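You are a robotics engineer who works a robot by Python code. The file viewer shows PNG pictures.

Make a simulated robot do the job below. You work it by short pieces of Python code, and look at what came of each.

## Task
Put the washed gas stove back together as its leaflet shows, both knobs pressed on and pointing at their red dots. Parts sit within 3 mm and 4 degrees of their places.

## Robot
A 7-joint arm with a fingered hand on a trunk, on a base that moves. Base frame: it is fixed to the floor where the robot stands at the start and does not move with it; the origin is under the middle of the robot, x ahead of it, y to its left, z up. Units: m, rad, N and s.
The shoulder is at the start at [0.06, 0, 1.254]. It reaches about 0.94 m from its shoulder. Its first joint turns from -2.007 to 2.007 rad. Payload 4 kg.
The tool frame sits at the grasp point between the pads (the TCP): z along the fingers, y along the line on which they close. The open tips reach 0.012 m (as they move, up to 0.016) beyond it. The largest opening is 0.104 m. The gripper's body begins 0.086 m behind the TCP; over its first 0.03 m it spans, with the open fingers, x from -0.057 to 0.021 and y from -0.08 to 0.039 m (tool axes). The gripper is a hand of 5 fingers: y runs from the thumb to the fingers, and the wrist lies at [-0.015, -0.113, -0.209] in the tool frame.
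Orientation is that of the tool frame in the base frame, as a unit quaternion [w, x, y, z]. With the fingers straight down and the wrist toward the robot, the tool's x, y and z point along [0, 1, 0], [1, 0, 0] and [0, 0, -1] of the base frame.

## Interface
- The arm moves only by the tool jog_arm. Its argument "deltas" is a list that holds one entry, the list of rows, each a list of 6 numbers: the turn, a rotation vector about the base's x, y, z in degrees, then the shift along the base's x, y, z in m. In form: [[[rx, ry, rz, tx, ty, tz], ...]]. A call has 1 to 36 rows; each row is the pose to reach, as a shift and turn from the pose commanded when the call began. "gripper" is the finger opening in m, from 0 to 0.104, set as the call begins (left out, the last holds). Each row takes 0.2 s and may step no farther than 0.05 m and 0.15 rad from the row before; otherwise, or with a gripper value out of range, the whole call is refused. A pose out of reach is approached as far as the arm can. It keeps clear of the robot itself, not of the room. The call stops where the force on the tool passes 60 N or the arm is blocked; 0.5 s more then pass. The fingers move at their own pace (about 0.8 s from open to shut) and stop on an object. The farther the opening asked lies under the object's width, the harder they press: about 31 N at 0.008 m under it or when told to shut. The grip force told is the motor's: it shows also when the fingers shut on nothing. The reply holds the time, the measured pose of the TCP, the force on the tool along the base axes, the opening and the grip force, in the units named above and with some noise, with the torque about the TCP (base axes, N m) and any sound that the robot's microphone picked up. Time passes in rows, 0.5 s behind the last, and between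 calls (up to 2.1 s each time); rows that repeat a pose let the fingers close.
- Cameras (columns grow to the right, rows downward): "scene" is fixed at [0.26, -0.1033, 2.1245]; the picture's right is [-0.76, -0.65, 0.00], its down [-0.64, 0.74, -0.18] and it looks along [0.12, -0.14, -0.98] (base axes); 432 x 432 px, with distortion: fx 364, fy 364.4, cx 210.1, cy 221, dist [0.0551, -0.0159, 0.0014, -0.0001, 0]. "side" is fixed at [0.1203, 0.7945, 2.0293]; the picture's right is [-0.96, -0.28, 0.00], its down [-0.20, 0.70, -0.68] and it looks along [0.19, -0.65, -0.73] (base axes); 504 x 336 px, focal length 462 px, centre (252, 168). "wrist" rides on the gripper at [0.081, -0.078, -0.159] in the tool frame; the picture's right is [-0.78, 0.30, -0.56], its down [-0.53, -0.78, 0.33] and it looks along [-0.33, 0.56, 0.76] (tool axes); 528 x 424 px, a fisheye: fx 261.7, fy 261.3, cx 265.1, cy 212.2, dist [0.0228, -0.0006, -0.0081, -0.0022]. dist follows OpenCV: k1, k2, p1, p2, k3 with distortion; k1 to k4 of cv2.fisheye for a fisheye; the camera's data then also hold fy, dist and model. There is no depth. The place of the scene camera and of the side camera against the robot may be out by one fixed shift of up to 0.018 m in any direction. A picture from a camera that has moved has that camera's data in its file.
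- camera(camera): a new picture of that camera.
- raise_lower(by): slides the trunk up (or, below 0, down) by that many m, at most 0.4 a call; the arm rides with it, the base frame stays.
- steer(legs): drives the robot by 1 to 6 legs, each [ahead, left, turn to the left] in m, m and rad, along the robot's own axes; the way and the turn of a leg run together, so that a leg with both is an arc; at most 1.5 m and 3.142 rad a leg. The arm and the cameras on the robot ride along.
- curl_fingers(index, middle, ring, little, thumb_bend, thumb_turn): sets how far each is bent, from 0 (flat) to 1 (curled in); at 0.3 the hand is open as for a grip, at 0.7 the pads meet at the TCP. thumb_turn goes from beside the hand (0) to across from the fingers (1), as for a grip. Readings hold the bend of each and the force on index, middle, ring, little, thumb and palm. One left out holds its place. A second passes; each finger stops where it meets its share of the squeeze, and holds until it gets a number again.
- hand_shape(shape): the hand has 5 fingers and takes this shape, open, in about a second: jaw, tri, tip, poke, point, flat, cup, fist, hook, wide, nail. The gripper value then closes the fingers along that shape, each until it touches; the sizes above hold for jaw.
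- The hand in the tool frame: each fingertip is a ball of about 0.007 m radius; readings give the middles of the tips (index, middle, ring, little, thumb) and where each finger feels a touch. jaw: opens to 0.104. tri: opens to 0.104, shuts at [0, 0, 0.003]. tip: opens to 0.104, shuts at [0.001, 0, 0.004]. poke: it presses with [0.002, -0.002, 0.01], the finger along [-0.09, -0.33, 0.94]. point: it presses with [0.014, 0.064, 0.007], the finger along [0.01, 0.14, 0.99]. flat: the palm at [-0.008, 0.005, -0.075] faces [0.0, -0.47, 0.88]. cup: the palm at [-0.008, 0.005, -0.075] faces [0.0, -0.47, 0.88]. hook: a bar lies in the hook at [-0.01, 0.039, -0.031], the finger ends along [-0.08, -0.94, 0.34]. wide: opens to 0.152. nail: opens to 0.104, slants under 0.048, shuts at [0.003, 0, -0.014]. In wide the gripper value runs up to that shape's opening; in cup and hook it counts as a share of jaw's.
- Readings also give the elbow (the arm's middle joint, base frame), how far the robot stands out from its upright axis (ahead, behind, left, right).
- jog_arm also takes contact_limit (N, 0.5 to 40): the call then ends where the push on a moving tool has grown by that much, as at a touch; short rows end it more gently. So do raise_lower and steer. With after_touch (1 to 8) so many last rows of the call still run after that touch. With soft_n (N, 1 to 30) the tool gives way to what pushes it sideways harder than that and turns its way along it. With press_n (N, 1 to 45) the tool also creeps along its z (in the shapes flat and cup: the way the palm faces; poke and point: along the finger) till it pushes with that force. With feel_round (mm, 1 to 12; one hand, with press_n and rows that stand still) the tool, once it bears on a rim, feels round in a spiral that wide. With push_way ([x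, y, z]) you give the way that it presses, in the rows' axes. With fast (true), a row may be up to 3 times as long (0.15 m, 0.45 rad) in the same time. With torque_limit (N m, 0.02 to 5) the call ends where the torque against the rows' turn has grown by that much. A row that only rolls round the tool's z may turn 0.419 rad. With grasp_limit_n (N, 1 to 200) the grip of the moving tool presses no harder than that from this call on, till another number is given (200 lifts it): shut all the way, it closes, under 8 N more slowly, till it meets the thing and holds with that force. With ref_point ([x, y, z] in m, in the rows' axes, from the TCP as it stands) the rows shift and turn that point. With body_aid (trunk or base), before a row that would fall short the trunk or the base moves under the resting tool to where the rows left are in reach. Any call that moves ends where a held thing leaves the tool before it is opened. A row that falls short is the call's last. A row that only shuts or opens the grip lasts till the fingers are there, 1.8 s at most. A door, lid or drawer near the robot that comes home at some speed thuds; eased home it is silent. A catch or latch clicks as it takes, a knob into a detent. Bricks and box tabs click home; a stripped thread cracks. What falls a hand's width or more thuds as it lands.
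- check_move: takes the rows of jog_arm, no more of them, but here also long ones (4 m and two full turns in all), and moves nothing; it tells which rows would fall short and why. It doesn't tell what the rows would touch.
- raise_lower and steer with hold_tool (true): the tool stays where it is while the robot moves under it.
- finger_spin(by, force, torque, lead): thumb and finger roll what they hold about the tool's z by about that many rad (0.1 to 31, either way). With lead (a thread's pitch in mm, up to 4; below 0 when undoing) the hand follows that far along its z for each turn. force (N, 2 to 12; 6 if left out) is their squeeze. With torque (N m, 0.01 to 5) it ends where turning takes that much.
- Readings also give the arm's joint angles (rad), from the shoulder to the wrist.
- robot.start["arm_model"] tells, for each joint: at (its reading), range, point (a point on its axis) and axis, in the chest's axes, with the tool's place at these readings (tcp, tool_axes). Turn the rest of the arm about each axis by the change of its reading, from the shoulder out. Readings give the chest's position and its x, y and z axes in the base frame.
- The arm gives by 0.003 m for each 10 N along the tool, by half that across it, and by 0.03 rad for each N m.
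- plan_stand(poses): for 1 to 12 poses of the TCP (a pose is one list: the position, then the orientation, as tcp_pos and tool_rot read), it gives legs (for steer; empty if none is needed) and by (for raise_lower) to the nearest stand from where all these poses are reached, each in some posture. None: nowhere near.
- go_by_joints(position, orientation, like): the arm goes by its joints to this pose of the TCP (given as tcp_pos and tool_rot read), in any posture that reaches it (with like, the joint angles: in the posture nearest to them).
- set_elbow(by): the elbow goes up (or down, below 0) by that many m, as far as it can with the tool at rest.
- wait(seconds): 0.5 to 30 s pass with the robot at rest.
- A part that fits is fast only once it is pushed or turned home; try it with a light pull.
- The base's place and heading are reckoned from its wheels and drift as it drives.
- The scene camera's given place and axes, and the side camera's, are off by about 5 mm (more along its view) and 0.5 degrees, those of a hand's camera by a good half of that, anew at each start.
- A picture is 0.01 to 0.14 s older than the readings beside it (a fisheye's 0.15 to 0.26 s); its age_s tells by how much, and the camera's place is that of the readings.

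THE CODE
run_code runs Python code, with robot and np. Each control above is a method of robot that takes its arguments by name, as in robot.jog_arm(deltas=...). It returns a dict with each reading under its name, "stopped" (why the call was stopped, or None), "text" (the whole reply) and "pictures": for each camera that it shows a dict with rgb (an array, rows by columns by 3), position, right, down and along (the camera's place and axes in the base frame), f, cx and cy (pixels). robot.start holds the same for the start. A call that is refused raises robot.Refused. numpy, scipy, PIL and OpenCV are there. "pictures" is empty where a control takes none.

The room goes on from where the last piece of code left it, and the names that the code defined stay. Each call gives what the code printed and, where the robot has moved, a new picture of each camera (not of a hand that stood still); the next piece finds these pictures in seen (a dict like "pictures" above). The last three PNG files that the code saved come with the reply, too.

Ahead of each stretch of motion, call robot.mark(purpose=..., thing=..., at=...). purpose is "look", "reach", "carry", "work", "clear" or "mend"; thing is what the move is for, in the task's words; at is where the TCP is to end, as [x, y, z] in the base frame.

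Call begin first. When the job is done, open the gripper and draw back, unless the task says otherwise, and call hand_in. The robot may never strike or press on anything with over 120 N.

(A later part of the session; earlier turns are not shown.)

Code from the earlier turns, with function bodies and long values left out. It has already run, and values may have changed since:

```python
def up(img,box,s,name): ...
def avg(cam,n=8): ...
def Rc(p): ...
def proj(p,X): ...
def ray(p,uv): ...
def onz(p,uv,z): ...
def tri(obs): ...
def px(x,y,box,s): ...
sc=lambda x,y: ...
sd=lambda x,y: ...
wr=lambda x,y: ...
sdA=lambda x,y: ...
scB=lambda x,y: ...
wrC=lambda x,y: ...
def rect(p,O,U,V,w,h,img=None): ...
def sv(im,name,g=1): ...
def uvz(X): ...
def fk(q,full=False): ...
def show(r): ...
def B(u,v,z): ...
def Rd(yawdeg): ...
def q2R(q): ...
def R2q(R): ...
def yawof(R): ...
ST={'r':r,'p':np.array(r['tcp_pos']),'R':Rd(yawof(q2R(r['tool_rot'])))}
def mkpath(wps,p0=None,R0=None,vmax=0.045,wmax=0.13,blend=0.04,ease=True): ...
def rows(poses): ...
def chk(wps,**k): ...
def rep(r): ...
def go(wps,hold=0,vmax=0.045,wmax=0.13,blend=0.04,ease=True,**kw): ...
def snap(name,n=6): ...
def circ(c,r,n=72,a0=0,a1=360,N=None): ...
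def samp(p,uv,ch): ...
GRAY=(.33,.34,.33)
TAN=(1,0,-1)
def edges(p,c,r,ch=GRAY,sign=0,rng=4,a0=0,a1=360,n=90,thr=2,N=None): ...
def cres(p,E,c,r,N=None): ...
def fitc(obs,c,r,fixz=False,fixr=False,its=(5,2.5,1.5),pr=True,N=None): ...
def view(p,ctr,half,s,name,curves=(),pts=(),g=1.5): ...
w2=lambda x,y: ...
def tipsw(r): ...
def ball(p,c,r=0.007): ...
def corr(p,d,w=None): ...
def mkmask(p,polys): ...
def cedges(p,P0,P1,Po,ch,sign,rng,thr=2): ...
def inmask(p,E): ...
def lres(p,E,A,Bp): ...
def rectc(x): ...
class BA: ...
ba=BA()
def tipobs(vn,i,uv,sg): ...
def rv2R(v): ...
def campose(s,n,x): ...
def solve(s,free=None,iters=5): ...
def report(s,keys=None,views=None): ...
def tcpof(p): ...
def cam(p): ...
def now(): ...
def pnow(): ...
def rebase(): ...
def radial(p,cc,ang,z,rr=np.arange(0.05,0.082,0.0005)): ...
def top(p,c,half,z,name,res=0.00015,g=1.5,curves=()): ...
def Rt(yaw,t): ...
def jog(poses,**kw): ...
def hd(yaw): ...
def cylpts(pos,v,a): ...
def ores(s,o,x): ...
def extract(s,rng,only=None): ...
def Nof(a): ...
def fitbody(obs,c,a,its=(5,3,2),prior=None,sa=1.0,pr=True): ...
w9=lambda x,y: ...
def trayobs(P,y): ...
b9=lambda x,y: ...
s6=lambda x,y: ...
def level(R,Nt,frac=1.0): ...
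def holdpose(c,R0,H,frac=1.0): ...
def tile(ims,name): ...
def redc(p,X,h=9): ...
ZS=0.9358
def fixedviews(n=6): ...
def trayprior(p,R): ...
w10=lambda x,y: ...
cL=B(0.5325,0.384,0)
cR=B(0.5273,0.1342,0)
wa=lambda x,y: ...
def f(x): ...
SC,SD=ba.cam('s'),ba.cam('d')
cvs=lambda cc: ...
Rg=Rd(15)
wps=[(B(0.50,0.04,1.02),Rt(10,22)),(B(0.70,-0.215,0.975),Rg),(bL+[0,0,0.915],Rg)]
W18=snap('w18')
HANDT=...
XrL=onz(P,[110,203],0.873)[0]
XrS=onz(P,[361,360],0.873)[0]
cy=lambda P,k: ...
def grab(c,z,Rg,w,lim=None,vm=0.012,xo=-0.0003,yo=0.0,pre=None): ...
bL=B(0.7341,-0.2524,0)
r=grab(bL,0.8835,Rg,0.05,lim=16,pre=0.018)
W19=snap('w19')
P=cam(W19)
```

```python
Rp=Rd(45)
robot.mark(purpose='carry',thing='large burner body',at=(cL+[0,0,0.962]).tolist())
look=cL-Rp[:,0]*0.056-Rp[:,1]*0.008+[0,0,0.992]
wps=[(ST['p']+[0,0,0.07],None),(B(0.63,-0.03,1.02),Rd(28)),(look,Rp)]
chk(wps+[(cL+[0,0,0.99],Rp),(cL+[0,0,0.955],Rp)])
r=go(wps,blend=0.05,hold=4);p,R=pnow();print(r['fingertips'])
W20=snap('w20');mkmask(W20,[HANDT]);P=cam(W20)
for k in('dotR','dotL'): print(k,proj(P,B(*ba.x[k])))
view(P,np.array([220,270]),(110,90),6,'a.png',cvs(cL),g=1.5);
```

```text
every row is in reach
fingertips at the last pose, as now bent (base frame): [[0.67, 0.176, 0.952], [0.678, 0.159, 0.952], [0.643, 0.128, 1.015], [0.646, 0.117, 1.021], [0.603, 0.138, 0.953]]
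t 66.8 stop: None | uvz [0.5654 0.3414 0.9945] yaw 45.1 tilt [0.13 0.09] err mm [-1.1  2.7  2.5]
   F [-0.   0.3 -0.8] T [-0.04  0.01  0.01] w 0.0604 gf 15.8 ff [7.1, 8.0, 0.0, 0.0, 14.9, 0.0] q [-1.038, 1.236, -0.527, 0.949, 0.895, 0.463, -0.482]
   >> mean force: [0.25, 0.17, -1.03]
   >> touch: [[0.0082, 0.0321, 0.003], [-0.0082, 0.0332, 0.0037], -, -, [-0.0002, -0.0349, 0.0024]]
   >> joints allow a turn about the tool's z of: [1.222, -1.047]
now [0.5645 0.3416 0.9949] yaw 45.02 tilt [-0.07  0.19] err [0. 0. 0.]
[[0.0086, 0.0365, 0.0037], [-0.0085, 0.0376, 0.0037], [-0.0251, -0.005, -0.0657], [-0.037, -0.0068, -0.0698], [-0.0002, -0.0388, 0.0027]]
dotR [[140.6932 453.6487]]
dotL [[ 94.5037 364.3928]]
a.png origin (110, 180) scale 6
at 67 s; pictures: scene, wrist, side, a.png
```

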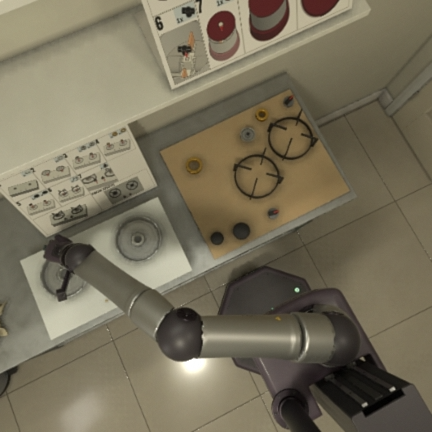

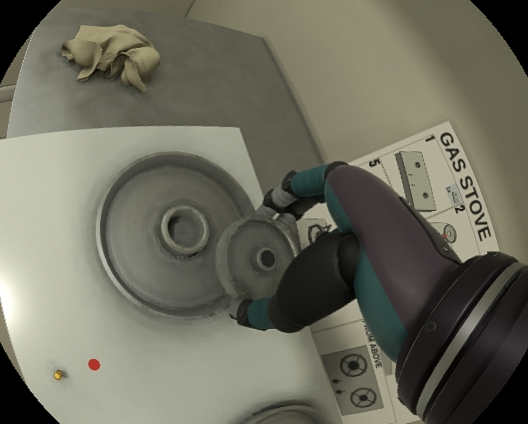

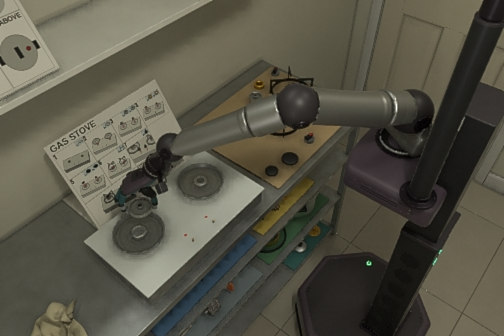

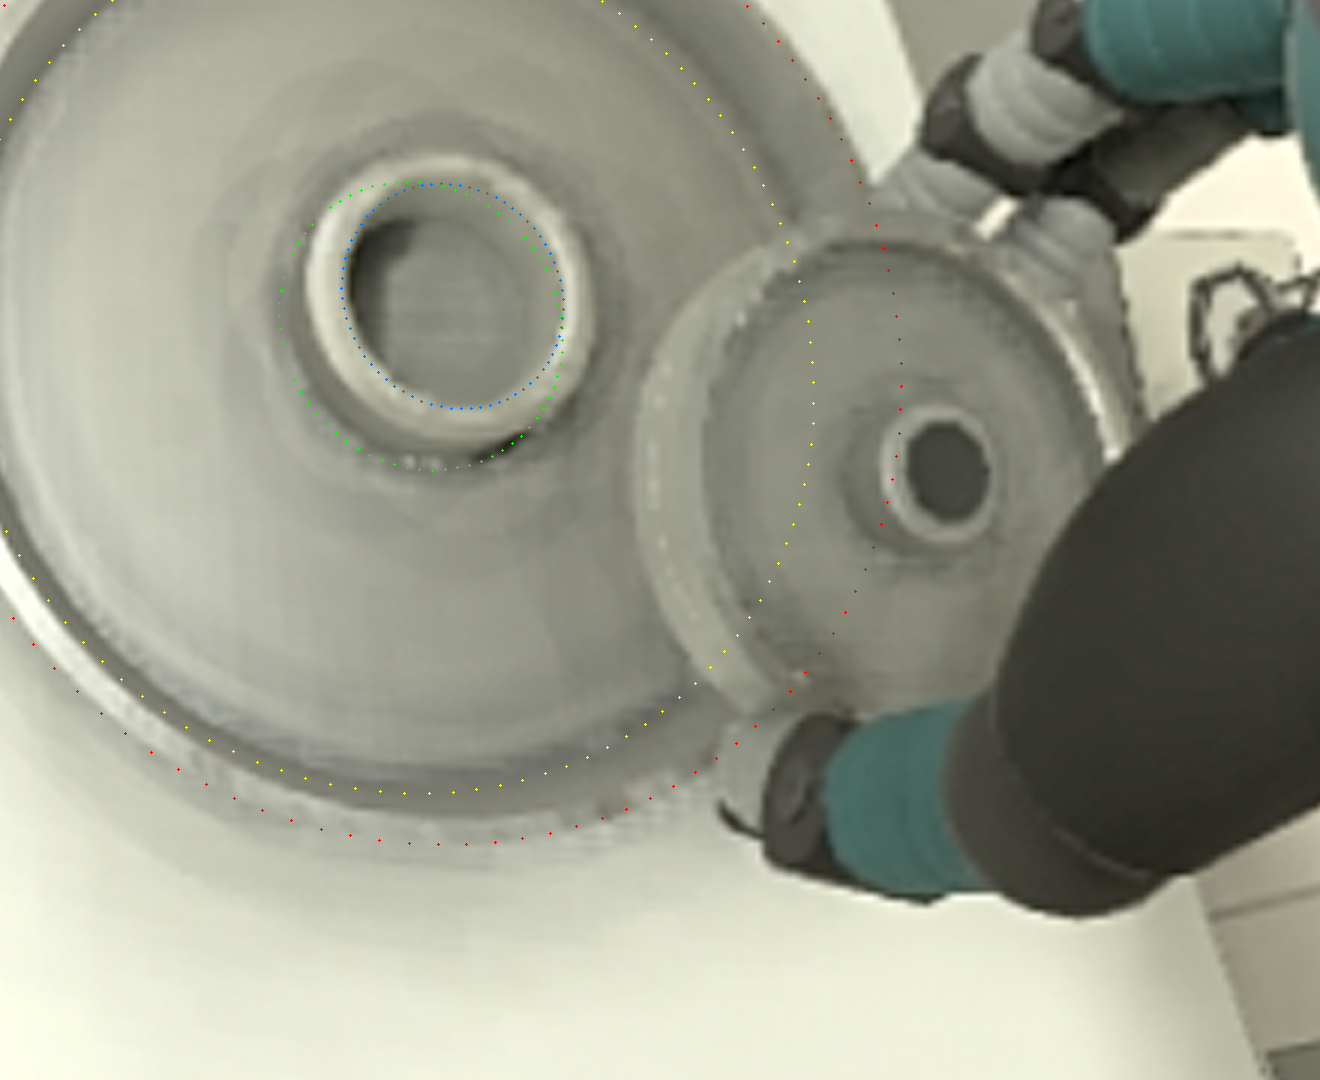

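```python
cb,rb,_=fitc([(P,dict(ch=GRAY,sign=1))],cL+[0,0,.9535],0.016,fixz=True,its=(2,1.5))
fitc([(P,dict(ch=GRAY,sign=1,a0=10,a1=110))],cL+[0,0,ZS+.0165],0.0734,fixz=True,fixr=True,its=(2,1.5));
fitc([(P,dict(ch=GRAY,sign=1,a0=10,a1=240))],cL+[0,0,ZS+.0165],0.0702,fixz=True,its=(2,1.5));
print('dot',redc(P,B(*ba.x['dotL']),10)-proj(P,B(*ba.x['dotL']))[0])
def bodyobs(P,y,rin,rout): return [(P,rin,0,y-60,y+170,GRAY,1),(P,0.0061,0.004,0,360,GRAY,1,30),(P,rout,-0.0118,y+70,y+150,GRAY,-1)]
c0=p+R@np.array([-0.001,-0.002,-0.0034])
zpri=lambda z,s=0.0005:(lambda c,N:np.array([(c[2]-z)/s*0.3]))
c,N,Es=fitbody(bodyobs(P,45,0.0301,0.034)[:2],c0,[0,0],its=(3,2,1.5),prior=zpri(c0[2]),sa=0.02)
print('in tool',R.T@(c-p),R.T@N)
view(P,c,(55,55),10,'a.png',[circ(c,0.0301,N=N),circ(c+0.004*N,0.0061,N=N),circ(c-0.012*N,0.034,N=N)],Es,g=1.6);
P19=cam(W19);p19,R19=tcpof(W19)
c19,N19,Es=fitbody(bodyobs(P19,15,0.0301,0.034)[:2],p19+R19@(R.T@(c-p)),[0,0],its=(3,2,1.5),prior=zpri(0.886),sa=0.02)
print('in tool',R19.T@(c19-p19),R19.T@N19)
```

```text
c [0.533  0.3848 0.9535] r 0.0160 n [90] med 0.28
c [0.5341 0.3846 0.9523] r 0.0734 n [90] med 0.12
c [0.534  0.3841 0.9523] r 0.0706 n [72] med 0.09
dot [-0.8476 -0.1678]
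c [0.5631 0.3397 1.0001] lean deg [ 2.1  -0.87] n [54, 30] med [0.25, 0.14] sd [0.34 0.12 0.51 5.6  6.77]
in tool [-0.0003 -0.0024 -0.0053] [-0.0334  0.0167 -0.9993]
a.png origin (209, 204) scale 10
c [ 0.7318 -0.2538  0.8877] lean deg [1.37 0.11] n [56, 30] med [0.19, 0.13] sd [0.22 0.25 0.47 5.45 6.03]
in tool [ 0.     -0.0022 -0.0052] [-0.0085  0.0212 -0.9997]
at 67 s; pictures: a.png
```

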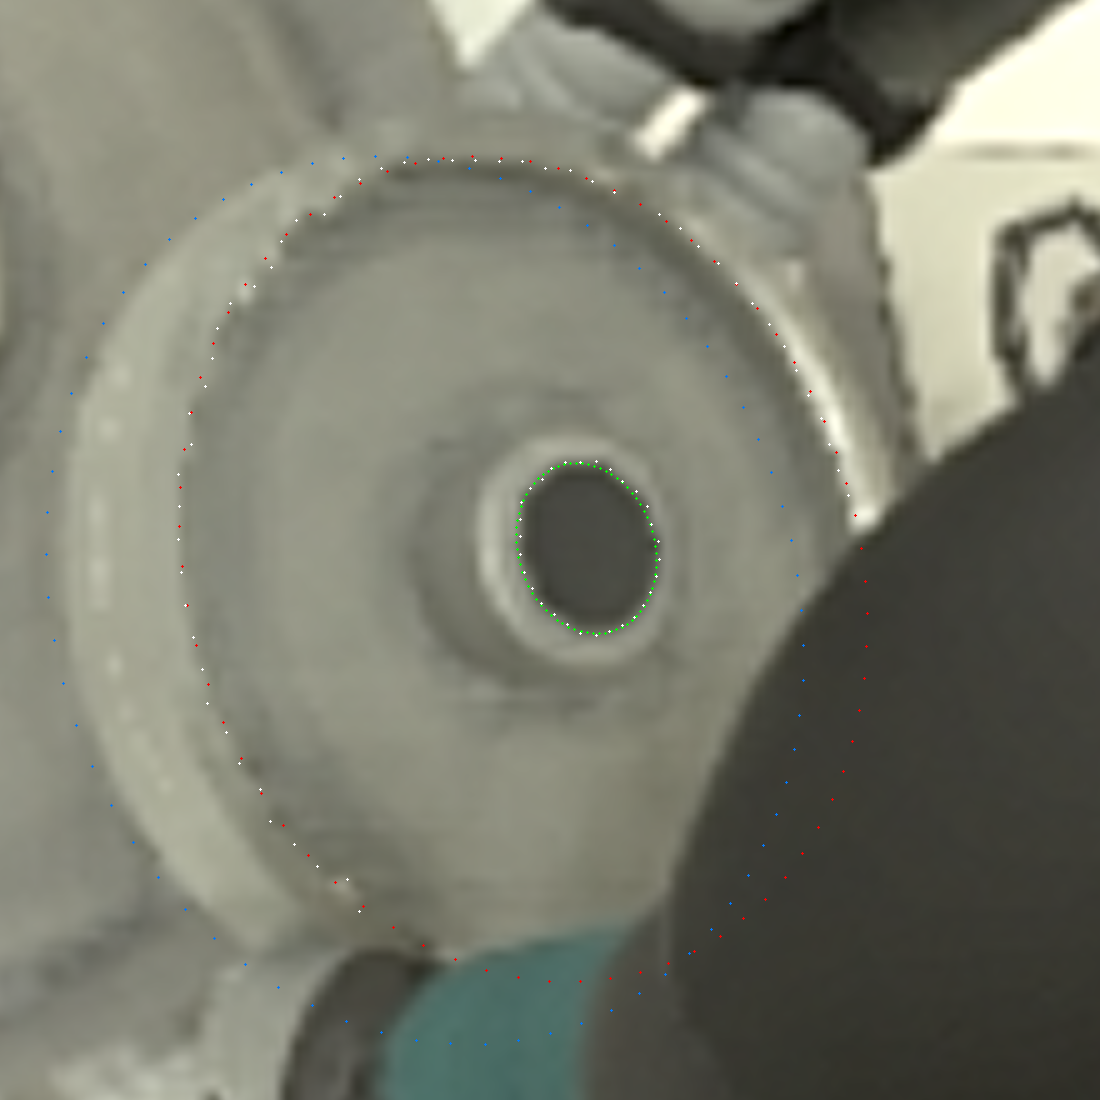

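```python
cL=B(0.533,0.3845,0)
def over(c,off,z,Rp): return c*[1,1,0]-Rp@np.array([off[0],off[1],0])+[0,0,z]
def lower(c,off,zs,Rp,lim=4,**kw):
    return jog([(over(c,off,z,Rp),Rp) for z in zs],contact_limit=lim,**kw)
off=(-0.0005,-0.0018)
r=go([(over(cL,off,0.992,Rp),Rp),(over(cL,off,0.983,Rp),Rp)],vmax=0.02,blend=0.008,hold=1);p,R=pnow()
print('stem off mm',1e3*uvz(p+R@np.array([*off,0.0243])-cL)[0][:2])
r=lower(cL,off,[0.981,0.979,0.9765,0.974,0.971,0.968,0.965,0.963,0.961,0.959,0.957],Rp);p,R=pnow()
print('stem off mm',1e3*uvz(p+R@np.array([*off,0.0243])-cL)[0][:2])
```

```text
t 68.2 stop: None | uvz [0.5365 0.3849 0.9825] yaw 45.1 tilt [ 0.11 -0.02] err mm [ 2.6 -1.2 -0.5]
   F [-0.7  0.1 -1.8] T [-0.02  0.02  0.  ] w 0.0604 gf 15.9 ff [7.0, 8.1, 0.0, 0.1, 14.8, 0.0] q [-1.122, 1.311, -0.595, 0.855, 0.853, 0.485, -0.309]
   >> touch: [[0.0083, 0.0321, 0.0034], [-0.0081, 0.0333, 0.0039], -, -, [0.0004, -0.034, 0.0029]]
   >> joints allow a turn about the tool's z of: [1.047, -0.873]
now [0.5342 0.3845 0.9823] yaw 44.93 tilt [-0.08  0.12] err [0. 0. 0.]
stem off mm [ 0.2055 -1.5453]
t 70.8 stop: stopped in row 10: the force on the tool changed by as much as was asked; the commanded pose now lies on the row's line, as far along as the tool got | uvz [0.5348 0.388  0.9627] yaw 44.8 tilt [0. 0.] err mm [0.9 1.9 5.7]
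   F [0.  1.3 1.2] T [-0.01 -0.    0.02] w 0.0597 gf 16.1 ff [7.6, 8.1, 0.1, 0.0, 14.9, 0.0] q [-1.115, 1.347, -0.585, 0.829, 0.848, 0.469, -0.298]
   >> touch: [[0.0085, 0.0309, 0.0026], [-0.0083, 0.0327, 0.0038], -, -, [-0.0003, -0.0355, 0.0029]]
   >> joints allow a turn about the tool's z of: [0.873, -0.873]
   >> stopped in row 10: the force on the tool changed by as much as was asked; the commanded pose now lies on the row's line, as far along as the tool got
now [0.5338 0.3863 0.9643] yaw 45.00 tilt [-0.14  0.05] err [0. 0. 0.]
stem off mm [-0.2114  0.1928]
at 71 s; pictures: scene, wrist, side
```

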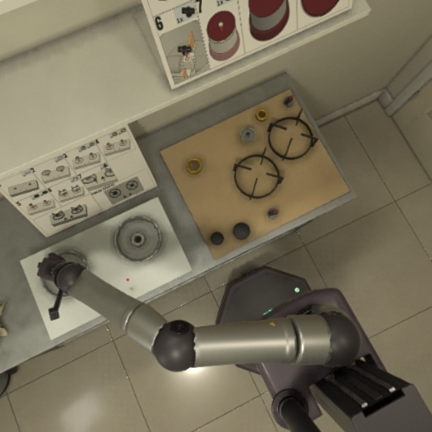

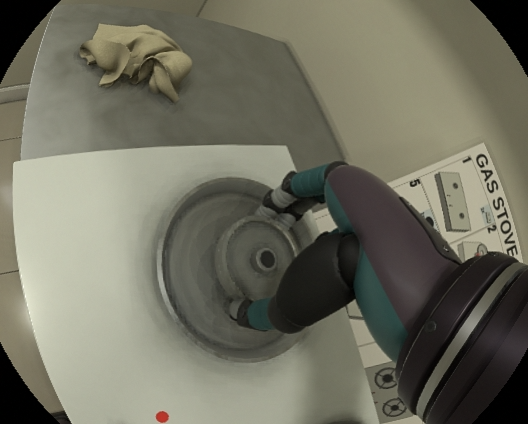

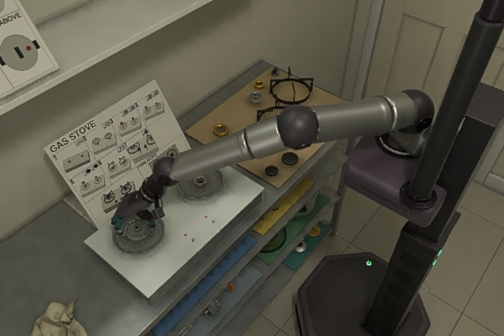

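```python
s7=lambda x,y:px(x,y,(180,55),7)
for a,b in(((428,473),(544,392)),((667,540),(858,363)),((578,392),(672,272)),((604,270),(634,176)),((838,346),(934,164)),((760,200),(765,78))):
    X,e=tri([(SC,sc(*a)),(SD,s7(*b))]);print(uvz(X)[0],e)
print(uvz(onz(SC,[sc(502,648),sc(665,450)],0.917)))
p0,R0=ST['p'].copy(),ST['R'].copy()
robot.mark(purpose='clear',thing='large burner body',at=(p0+[0,0,0.04]).tolist())
r=jog([(p0,R0),(p0+[0,0,0.003],R0),(p0+[0,0,0.02],R0),(p0+B(0.003,-0.008,0.04),R0)],gripper=0.082)
S1,D1=fixedviews(4)
view(D1,cL+[0,0,.96],36,14,'a.png',[circ(cL+[0,0,.9677],0.034)],g=1.4);
```

```text
[ 0.6137 -0.2687  0.921 ] [array([-0.2, -0.1]), array([0.2, 0. ])]
[ 0.4968 -0.3902  0.9225] [array([-0.2, -0.1]), array([0.2, 0. ])]
[ 0.6159 -0.3854  0.9281] [array([-0.3, -0.2]), array([0.3, 0. ])]
[ 0.6864 -0.4449  0.9257] [array([-0.2, -0.1]), array([0.2, 0. ])]
[ 0.5628 -0.5622  0.9235] [array([0.1, 0.1]), array([-0.1, -0. ])]
[ 0.6803 -0.564   0.9299] [array([-0.2, -0.1]), array([0.2, 0. ])]
[[ 0.482  -0.2568  0.917 ]
 [ 0.5539 -0.4225  0.917 ]]
t 72.8 stop: None | uvz [0.5371 0.3777 1.004 ] yaw 44.8 tilt [0. 0.] err mm [ 0.3 -0.6 -0.3]
   F [-0.5 -1.  -0.5] T [ 0.01 -0.01  0.01] w 0.0837 gf 0.0 ff [0.0, 0.1, 0.0, 0.1, 0.0, 0.1] q [-1.119, 1.257, -0.581, 0.895, 0.827, 0.497, -0.319]
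   >> joints allow a turn about the tool's z of: [1.047, -1.047]
a.png origin (101, 194) scale 14
at 73 s; pictures: scene, wrist, side, a.png
```

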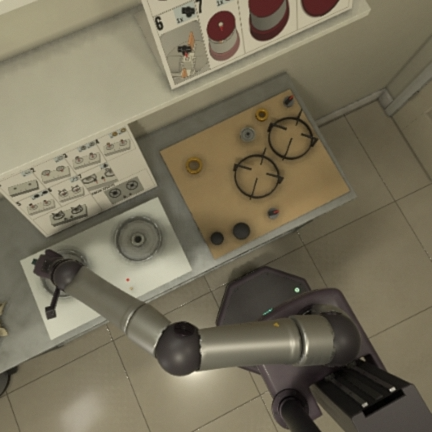

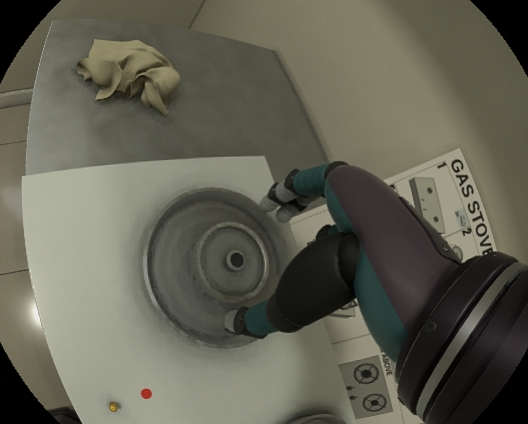

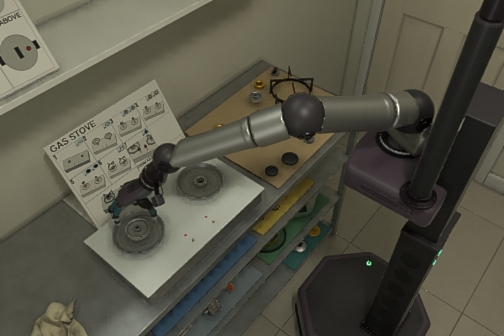

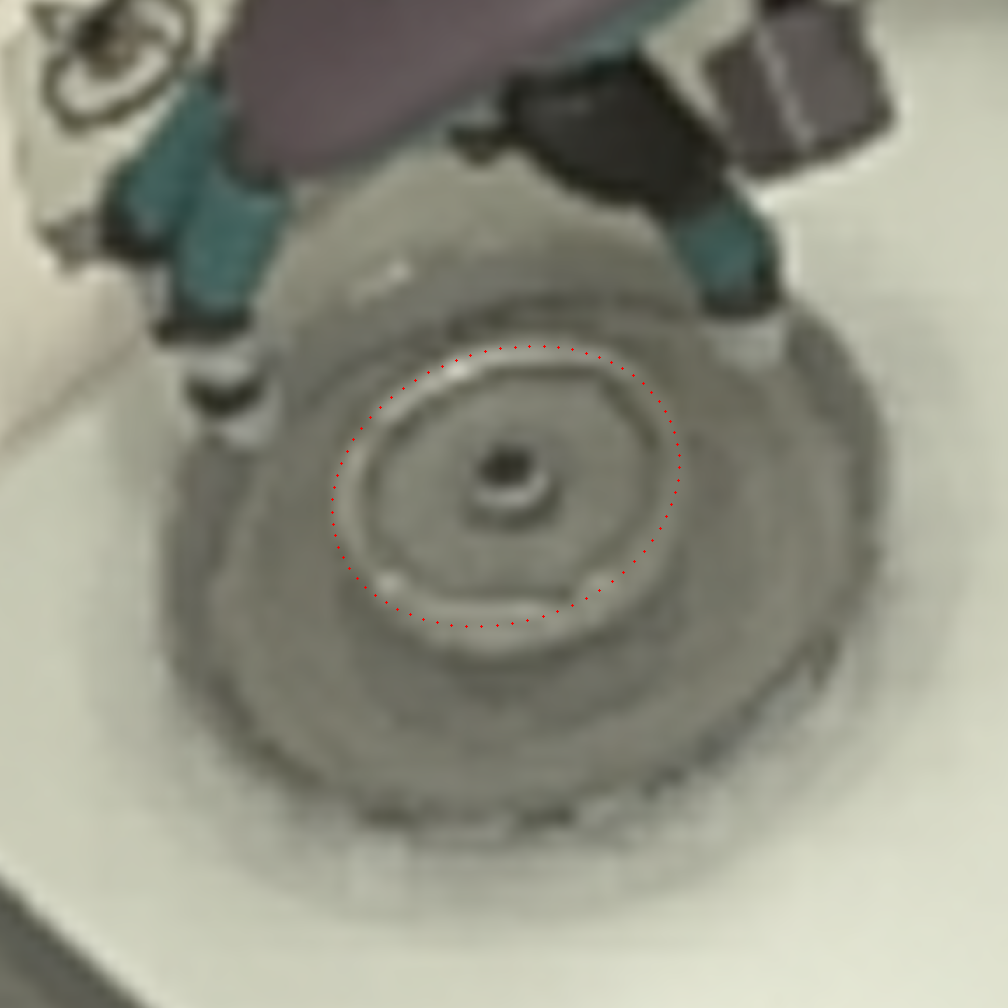

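```python
bS=B(0.7029,-0.3685,0);Rg=Rd(-5)
robot.mark(purpose='reach',thing='small burner body',at=(bS+[0,0,0.883]).tolist())
wps=[(B(0.56,0.28,1.02),Rd(38)),(B(0.695,-0.33,0.99),Rg),(bS+[0,0,0.912],Rg)]
chk(wps+[(bS+[0,0,0.883],Rg)])
r=go(wps,blend=0.05,gripper=0.072,hold=3);p,R=pnow();print(r['fingertips'])
W21=snap('w21');mkmask(W21,[HANDT]);P=cam(W21)
c,N,Es=fitbody(bodyobs(P,-5,0.023,0.027)[:2],bS+[0,0,0.8857],[0,0],its=(4,2,1.5),prior=zpri(0.8857,1e-4),sa=1e-4)
view(P,np.array([260,290]),(130,110),5,'a.png',[circ(c,0.023),circ(c+[0,0,0.004],0.0061)],g=1.7);
```

```text
every row is in reach
fingertips at the last pose, as now bent (base frame): [[0.557, -0.625, 0.878], [0.549, -0.64, 0.879], [0.493, -0.629, 0.938], [0.487, -0.638, 0.945], [0.467, -0.588, 0.88]]
t 78.2 stop: None | uvz [ 0.7045 -0.3684  0.912 ] yaw -4.7 tilt [-0.43 -0.4 ] err mm [1.6 0.1 0. ]
   F [ 0.3 -0.2  0.1] T [-0.06 -0.02  0.03] w 0.0741 gf 0.0 ff [0.0, 0.0, 0.0, 0.1, 0.1, 0.1] q [0.323, 1.194, 0.017, 1.227, 0.927, 0.154, -1.129]
   >> mean force: [0.48, 0.2, 0.15]
   >> joints allow a turn about the tool's z of: [1.92, -1.222]
now [ 0.7044 -0.3681  0.9112] yaw -4.59 tilt [-0.42 -0.42] err [0. 0. 0.]
[[0.0084, 0.0426, 0.0032], [-0.0089, 0.0428, 0.0043], [-0.0245, -0.0069, -0.0552], [-0.0359, -0.0083, -0.0622], [-0.0002, -0.0442, 0.0021]]
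c [ 0.7027 -0.3661  0.8857] lean deg [ 0. -0.] n [57, 30] med [0.22, 0.27] sd [0.06 0.07 0.1  0.1  0.1 ]
a.png origin (130, 180) scale 5
at 78 s; pictures: scene, wrist, side, a.png
```

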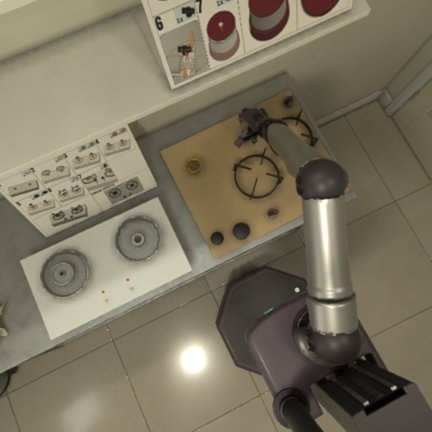

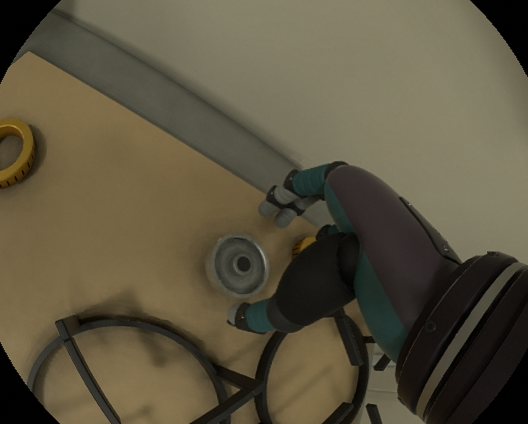

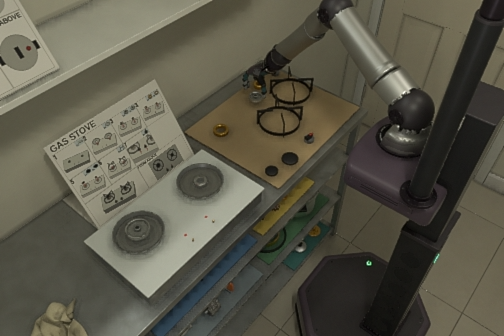

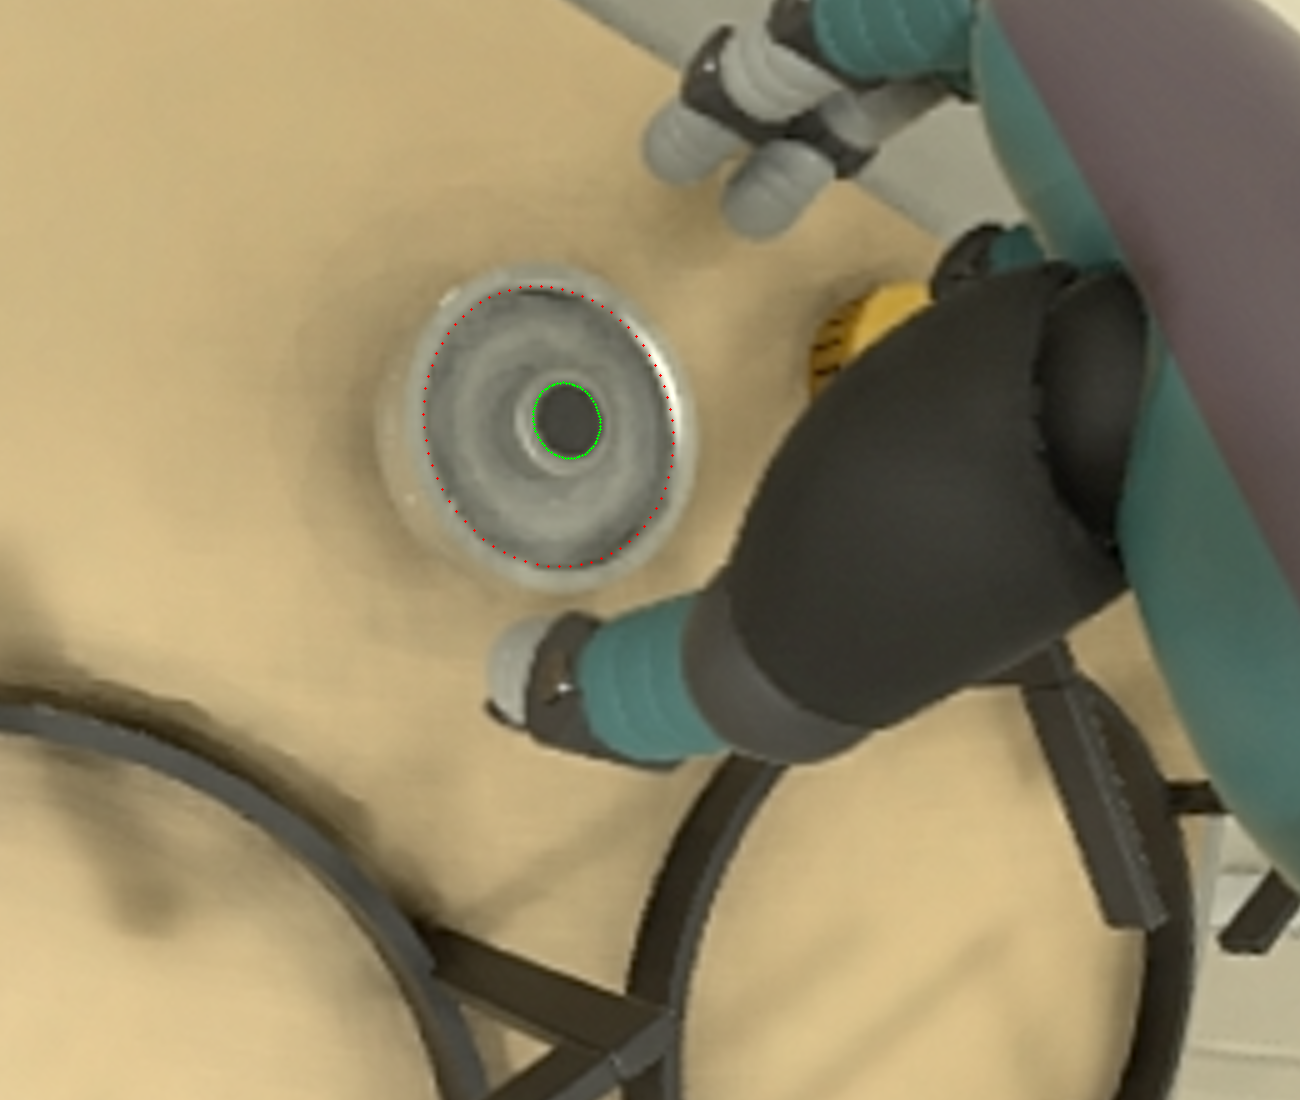

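```python
bS=B(0.7027,-0.3665,0)
r=grab(bS,0.8832,Rg,0.036,lim=16,pre=0.016,yo=-0.001)
assert min(r['finger forces'][i] for i in(0,1,4))>3
zg=ST['p'][2]
Rp=Rd(25)
robot.mark(purpose='carry',thing='small burner body',at=(cR+[0,0,0.963]).tolist())
look=cR-Rp[:,0]*0.05-Rp[:,1]*0.005+[0,0,0.992]
wps=[(ST['p']+[0,0,0.095],None),(B(0.62,-0.10,1.015),Rd(12)),(look,Rp)]
chk(wps+[(cR+[0,0,0.99],Rp),(cR+[0,0,0.955],Rp)])
r=go(wps,blend=0.04,hold=4);p,R=pnow();print(r['fingertips'])
W22=snap('w22');mkmask(W22,[HANDT]);P=cam(W22)
for k in('dotR','dotL'): print(k,redc(P,B(*ba.x[k]),10)-proj(P,B(*ba.x[k]))[0])
cb,rb,_=fitc([(P,dict(ch=GRAY,sign=1))],cR+[0,0,.9535],0.012,fixz=True,its=(2,1.5))
fitc([(P,dict(ch=GRAY,sign=1,a0=0,a1=220))],cR+[0,0,ZS+.0165],0.0704,fixz=True,its=(2,1.5));
c0=p+R@np.array([-0.001,-0.0015,zg-0.8862])
c,N,Es=fitbody(bodyobs(P,25,0.023,0.027)[:2],c0,[0,0],its=(4,2,1.5),prior=zpri(c0[2],2e-4),sa=0.02)
print('in tool',R.T@(c-p),R.T@N)
view(P,np.array([220,260]),(110,90),6,'a.png',cvs(cR)+[circ(c,0.023,N=N)],g=1.5);
```

```text
t 79.4 stop: None | uvz [ 0.7036 -0.367   0.8843] yaw -5.1 tilt [ 0.21 -0.3 ] err mm [-0.1 -0.7  1.1]
   F [ 0.1  0.4 -0.1] T [-0.03  0.04  0.03] w 0.0741 gf 0.1 ff [0.0, 0.0, 0.0, 0.0, 0.0, 0.0] q [0.374, 1.258, 0.108, 1.203, 0.915, 0.087, -1.182]
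   >> joints allow a turn about the tool's z of: [0.349, -1.222]
now [ 0.7043 -0.3673  0.8848] yaw -5.21 tilt [ 0.2  -0.12] err [0. 0. 0.]
t 80.6 stop: None | uvz [ 0.7035 -0.3654  0.8821] yaw -5.1 tilt [-0.02  0.16] err mm [-0.2  0.9 -1.1]
   F [ 0.5  0.3 -0.8] T [ 0.    0.   -0.03] w 0.0463 gf 16.1 ff [6.1, 7.1, 0.0, 0.0, 13.1, 0.0] q [0.375, 1.26, 0.108, 1.203, 0.915, 0.093, -1.18]
   >> mean force: [0.25, -0.1, 0.42]
   >> touch: [[0.0073, 0.0239, 0.0041], [-0.0079, 0.025, 0.0046], -, -, [0.0008, -0.0279, 0.0031]]
   >> joints allow a turn about the tool's z of: [0.349, -1.222]
now [ 0.7026 -0.365   0.8816] yaw -5.06 tilt [-0.09  0.39] err [0. 0. 0.]
[[0.0096, 0.028, 0.004], [-0.0094, 0.0303, 0.004], [-0.0246, -0.0073, -0.0581], [-0.0358, -0.0081, -0.0635], [0.0014, -0.0337, 0.0036]]
every row is in reach
fingertips at the last pose, as now bent (base frame): [[0.567, -0.068, 0.951], [0.57, -0.086, 0.952], [0.533, -0.104, 1.013], [0.533, -0.115, 1.02], [0.506, -0.079, 0.952]]
t 85.1 stop: None | uvz [0.5455 0.0834 0.9926] yaw 25.2 tilt [ 0.13 -0.3 ] err mm [ 1.6 -3.4  0.6]
   F [-0.   0.1 -1.4] T [-0.    0.01  0.01] w 0.044 gf 16.5 ff [7.0, 8.7, 0.0, 0.0, 16.1, 0.1] q [-0.372, 0.824, 0.197, 1.756, 1.079, -0.176, -1.112]
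   >> mean force: [0.06, 0.01, -0.81]
   >> touch: [[0.0083, 0.0242, 0.0037], [-0.0076, 0.025, 0.0043], -, -, [0.0007, -0.0279, 0.0029]]
   >> joints allow a turn about the tool's z of: [5.934, -3.316]
now [0.5445 0.0849 0.993 ] yaw 25.17 tilt [ 0.1  -0.07] err [0. 0. 0.]
[[0.0096, 0.028, 0.004], [-0.0076, 0.029, 0.0043], [-0.0248, -0.0051, -0.0662], [-0.0372, -0.0051, -0.0714], [0.0014, -0.0337, 0.0036]]
dotR [-0.1775  0.6752]
numpy/_core/fromnumeric.py:3860: RuntimeWarning: Mean of empty slice.
  return _methods._mean(a, axis=axis, dtype=dtype,
numpy/_core/_methods.py:144: RuntimeWarning: invalid value encountered in divide
  ret = ret.dtype.type(ret / rcount)
Traceback (most recent call last):
  File "code51", line 13, in <module>
    for k in('dotR','dotL'): print(k,redc(P,B(*ba.x[k]),10)-proj(P,B(*ba.x[k]))[0])
                                     ~~~~^^^^^^^^^^^^^^^^^^
  File "code31", line 8, in redc
    c=proj(p,X)[0];x0,y0=int(c[0])-h,int(c[1])-h;im=p['f32'][y0:y0+2*h+1,x0:x0+2*h+1];w=im[...,0]-im[...,1];w=w-np.median(w);w=np.clip(w-0.15*w.max(),0,None)
                                                                                                                                              ~~~~~^^
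ValueError: zero-size array to reduction operation maximum which has no identity
at 85 s; pictures: scene, wrist, side
```

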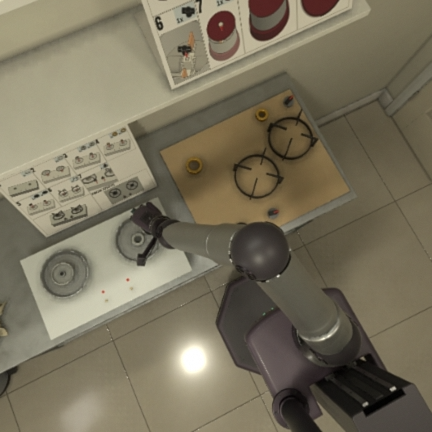

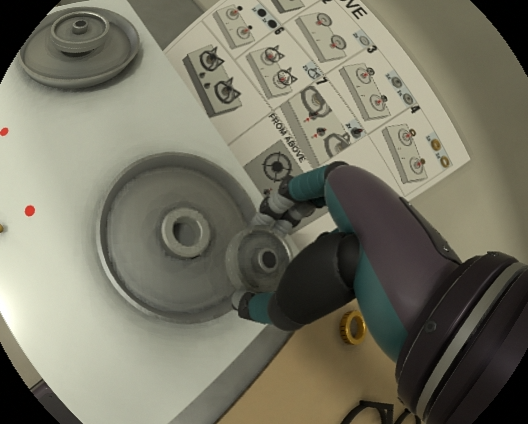

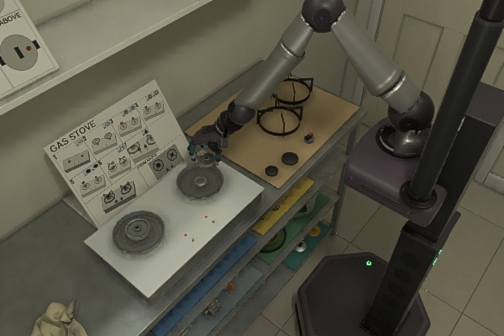

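```python
cb,rb,_=fitc([(P,dict(ch=GRAY,sign=1))],cR+[0,0,.9535],0.012,fixz=True,its=(2,1.5))
fitc([(P,dict(ch=GRAY,sign=1,a0=0,a1=220))],cR+[0,0,ZS+.0165],0.0704,fixz=True,its=(2,1.5));
c0=p+R@np.array([-0.001,-0.0015,zg-0.8862])
c,N,Es=fitbody(bodyobs(P,25,0.023,0.027)[:2],c0,[0,0],its=(4,2,1.5),prior=zpri(c0[2],2e-4),sa=0.02)
print('in tool',R.T@(c-p),R.T@N)
view(P,np.array([220,250]),(90,70),7,'a.png',cvs(cR)+[circ(c,0.023,N=N)],g=1.5);
view(P,cL+[0,0,.955],(68,46),10,'b.png',[circ(cL+[0,0,.9677],0.034),circ(cL+[0,0,.9677],0.0301),circ(cL+[0,0,.9545],0.032),circ(cL+[0,0,ZS+.0165],0.0734,120)],g=1.6);
```

```text
c [0.5277 0.1336 0.9535] r 0.0122 n [88] med 0.30
c [0.5291 0.1328 0.9523] r 0.0709 n [76] med 0.08
c [0.5428 0.0825 0.9984] lean deg [2.28 0.24] n [57, 30] med [0.17, 0.21] sd [0.33 0.27 0.6  6.7  7.03]
in tool [-0.0014 -0.0025 -0.0054] [-0.0149  0.0389 -0.9991]
a.png origin (130, 180) scale 7
b.png origin (9, -11) scale 10
at 85 s; pictures: a.png, b.png
```

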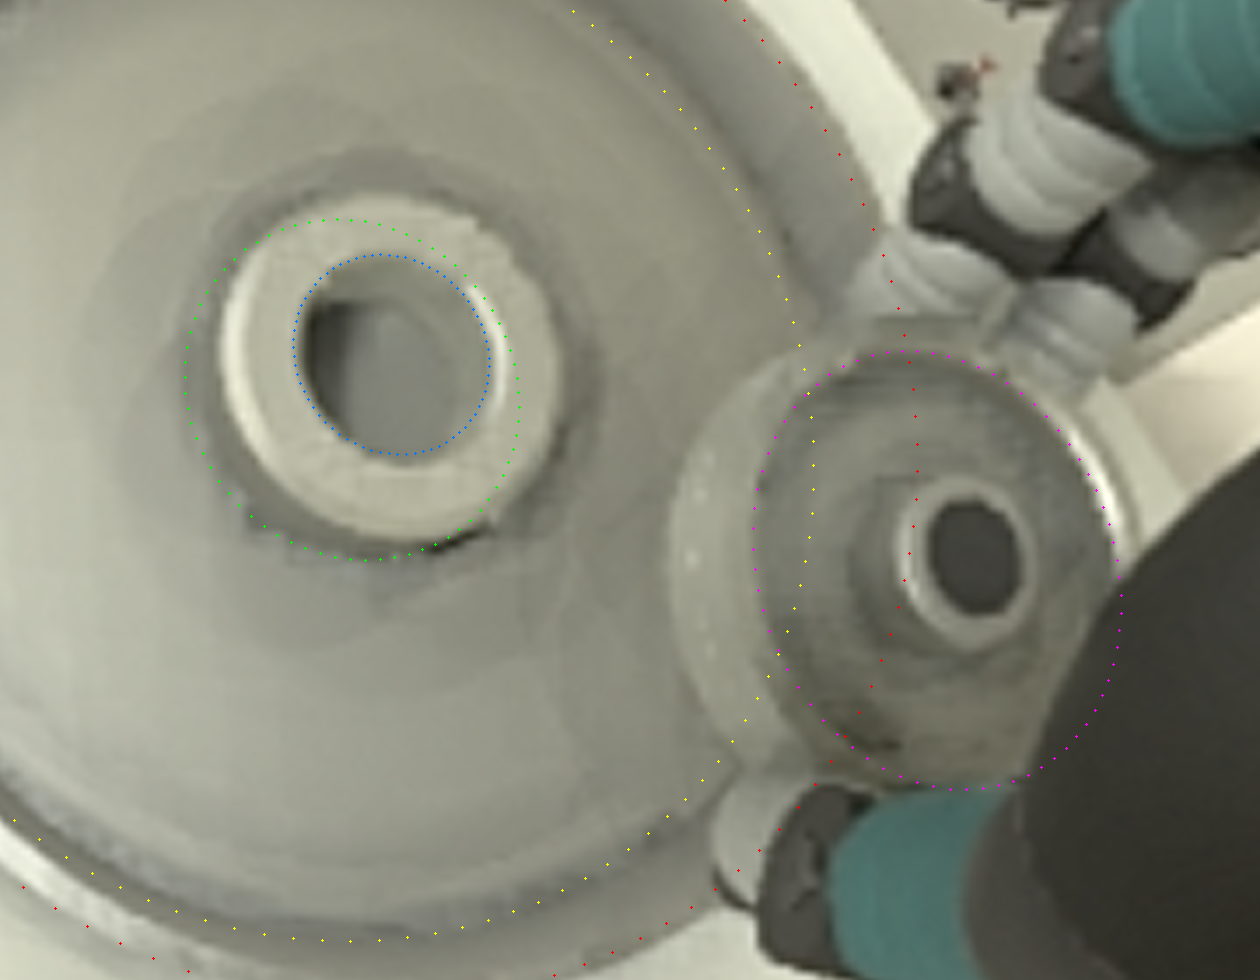

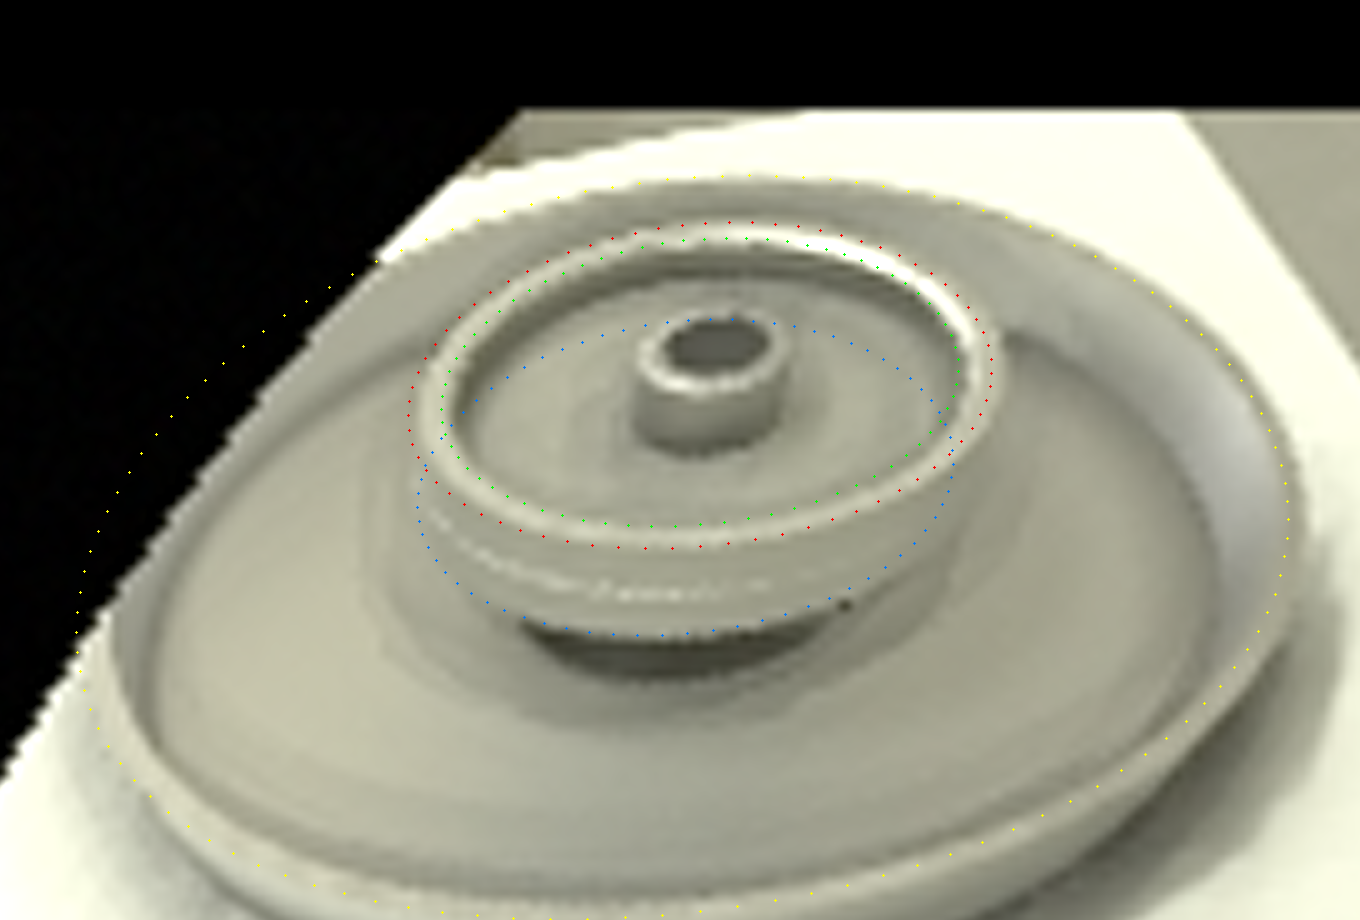

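```python
cR=B(0.5277,0.1338,0);off=(-0.001,-0.002)
r=go([(over(cR,off,0.991,Rp),Rp),(over(cR,off,0.982,Rp),Rp)],vmax=0.02,blend=0.008,hold=1);p,R=pnow()
print('stem off mm',1e3*uvz(p+R@np.array([*off,0.0233])-cR)[0][:2])
r=lower(cR,off,[0.980,0.978,0.9755,0.973,0.970,0.967,0.964,0.962,0.960,0.958,0.956],Rp);p,R=pnow()
print('stem off mm',1e3*uvz(p+R@np.array([*off,0.0233])-cR)[0][:2],'rim z',p[2]+0.8862-zg)
```

```text
t 86.7 stop: None | uvz [0.5288 0.1366 0.9828] yaw 25.2 tilt [ 0.13 -0.3 ] err mm [-0.3  1.1  0.8]
   F [-0.1 -0.  -0.9] T [0.   0.   0.01] w 0.0435 gf 16.1 ff [7.4, 8.4, 0.0, 0.0, 15.6, 0.0] q [-0.538, 0.867, 0.136, 1.695, 1.248, -0.206, -1.159]
   >> touch: [[0.0066, 0.0227, 0.0037], [-0.0081, 0.0251, 0.0043], -, -, [0.001, -0.0293, 0.0027]]
   >> joints allow a turn about the tool's z of: [5.76, -3.316]
now [0.5287 0.1365 0.9821] yaw 25.09 tilt [ 0.11 -0.13] err [0. 0. 0.]
stem off mm [-0.2913  0.9061]
t 88.3 stop: stopped in row 6: the force on the tool changed by as much as was asked; the commanded pose now lies on the row's line, as far along as the tool got | uvz [0.5309 0.1359 0.9746] yaw 25.2 tilt [ 0.17 -0.19] err mm [ 1.8  0.4 18.6]
   F [ 0.5  1.1 -0.7] T [0.04 0.02 0.  ] w 0.0435 gf 15.9 ff [7.7, 9.4, 0.0, 0.1, 16.0, 0.0] q [-0.513, 0.888, 0.164, 1.691, 1.187, -0.223, -1.117]
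   >> touch: [[0.0072, 0.0233, 0.0032], [-0.0079, 0.0231, 0.0038], -, -, [0.0004, -0.0291, 0.002]]
   >> joints allow a turn about the tool's z of: [5.76, -3.316]
   >> stopped in row 6: the force on the tool changed by as much as was asked; the commanded pose now lies on the row's line, as far along as the tool got
now [0.5285 0.137  0.974 ] yaw 25.21 tilt [ 0.07 -0.04] err [0. 0. 0.]
stem off mm [-0.5744  1.4025] rim z 0.9785718909934524
at 88 s; pictures: scene, wrist, side
```

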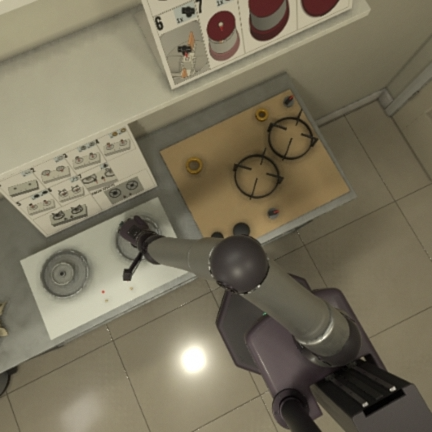

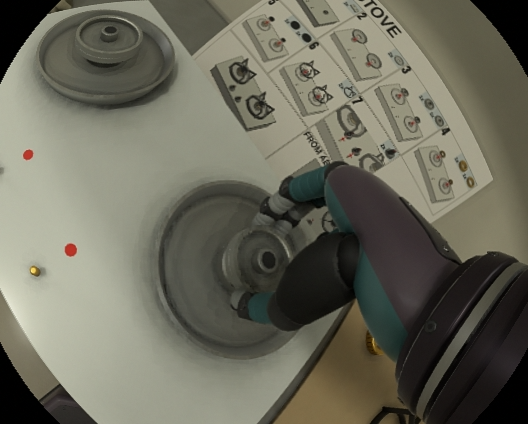

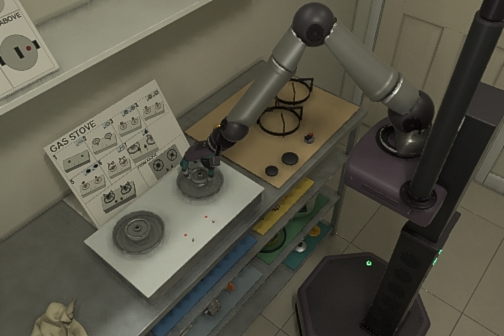

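```python
W23=snap('w23');mkmask(W23,[HANDT]);P=cam(W23)
print(redc(P,B(*ba.x['dotR']),10)-proj(P,B(*ba.x['dotR']))[0])
c0=p+R@np.array([-0.001,-0.0015,zg-0.8862])
c,N,Es=fitbody(bodyobs(P,25,0.023,0.027)[:2],c0,[0,0],its=(4,2,1.5),prior=zpri(c0[2],2e-4),sa=0.05)
print('in tool',R.T@(c-p),R.T@N)
tile([view(cam(W22),np.array([262,260]),44,8,None),view(P,np.array([262,260]),44,8,None)],'a.png')
```

```text
[-3.084 -1.297]
c [0.5262 0.1346 0.9794] lean deg [ 2.59 -0.91] n [56, 30] med [0.24, 0.24] sd [0.34 0.29 0.63 7.01 7.19]
in tool [-0.0012 -0.003  -0.0054] [-0.0348  0.0349 -0.9988]
at 88 s; pictures: a.png
```

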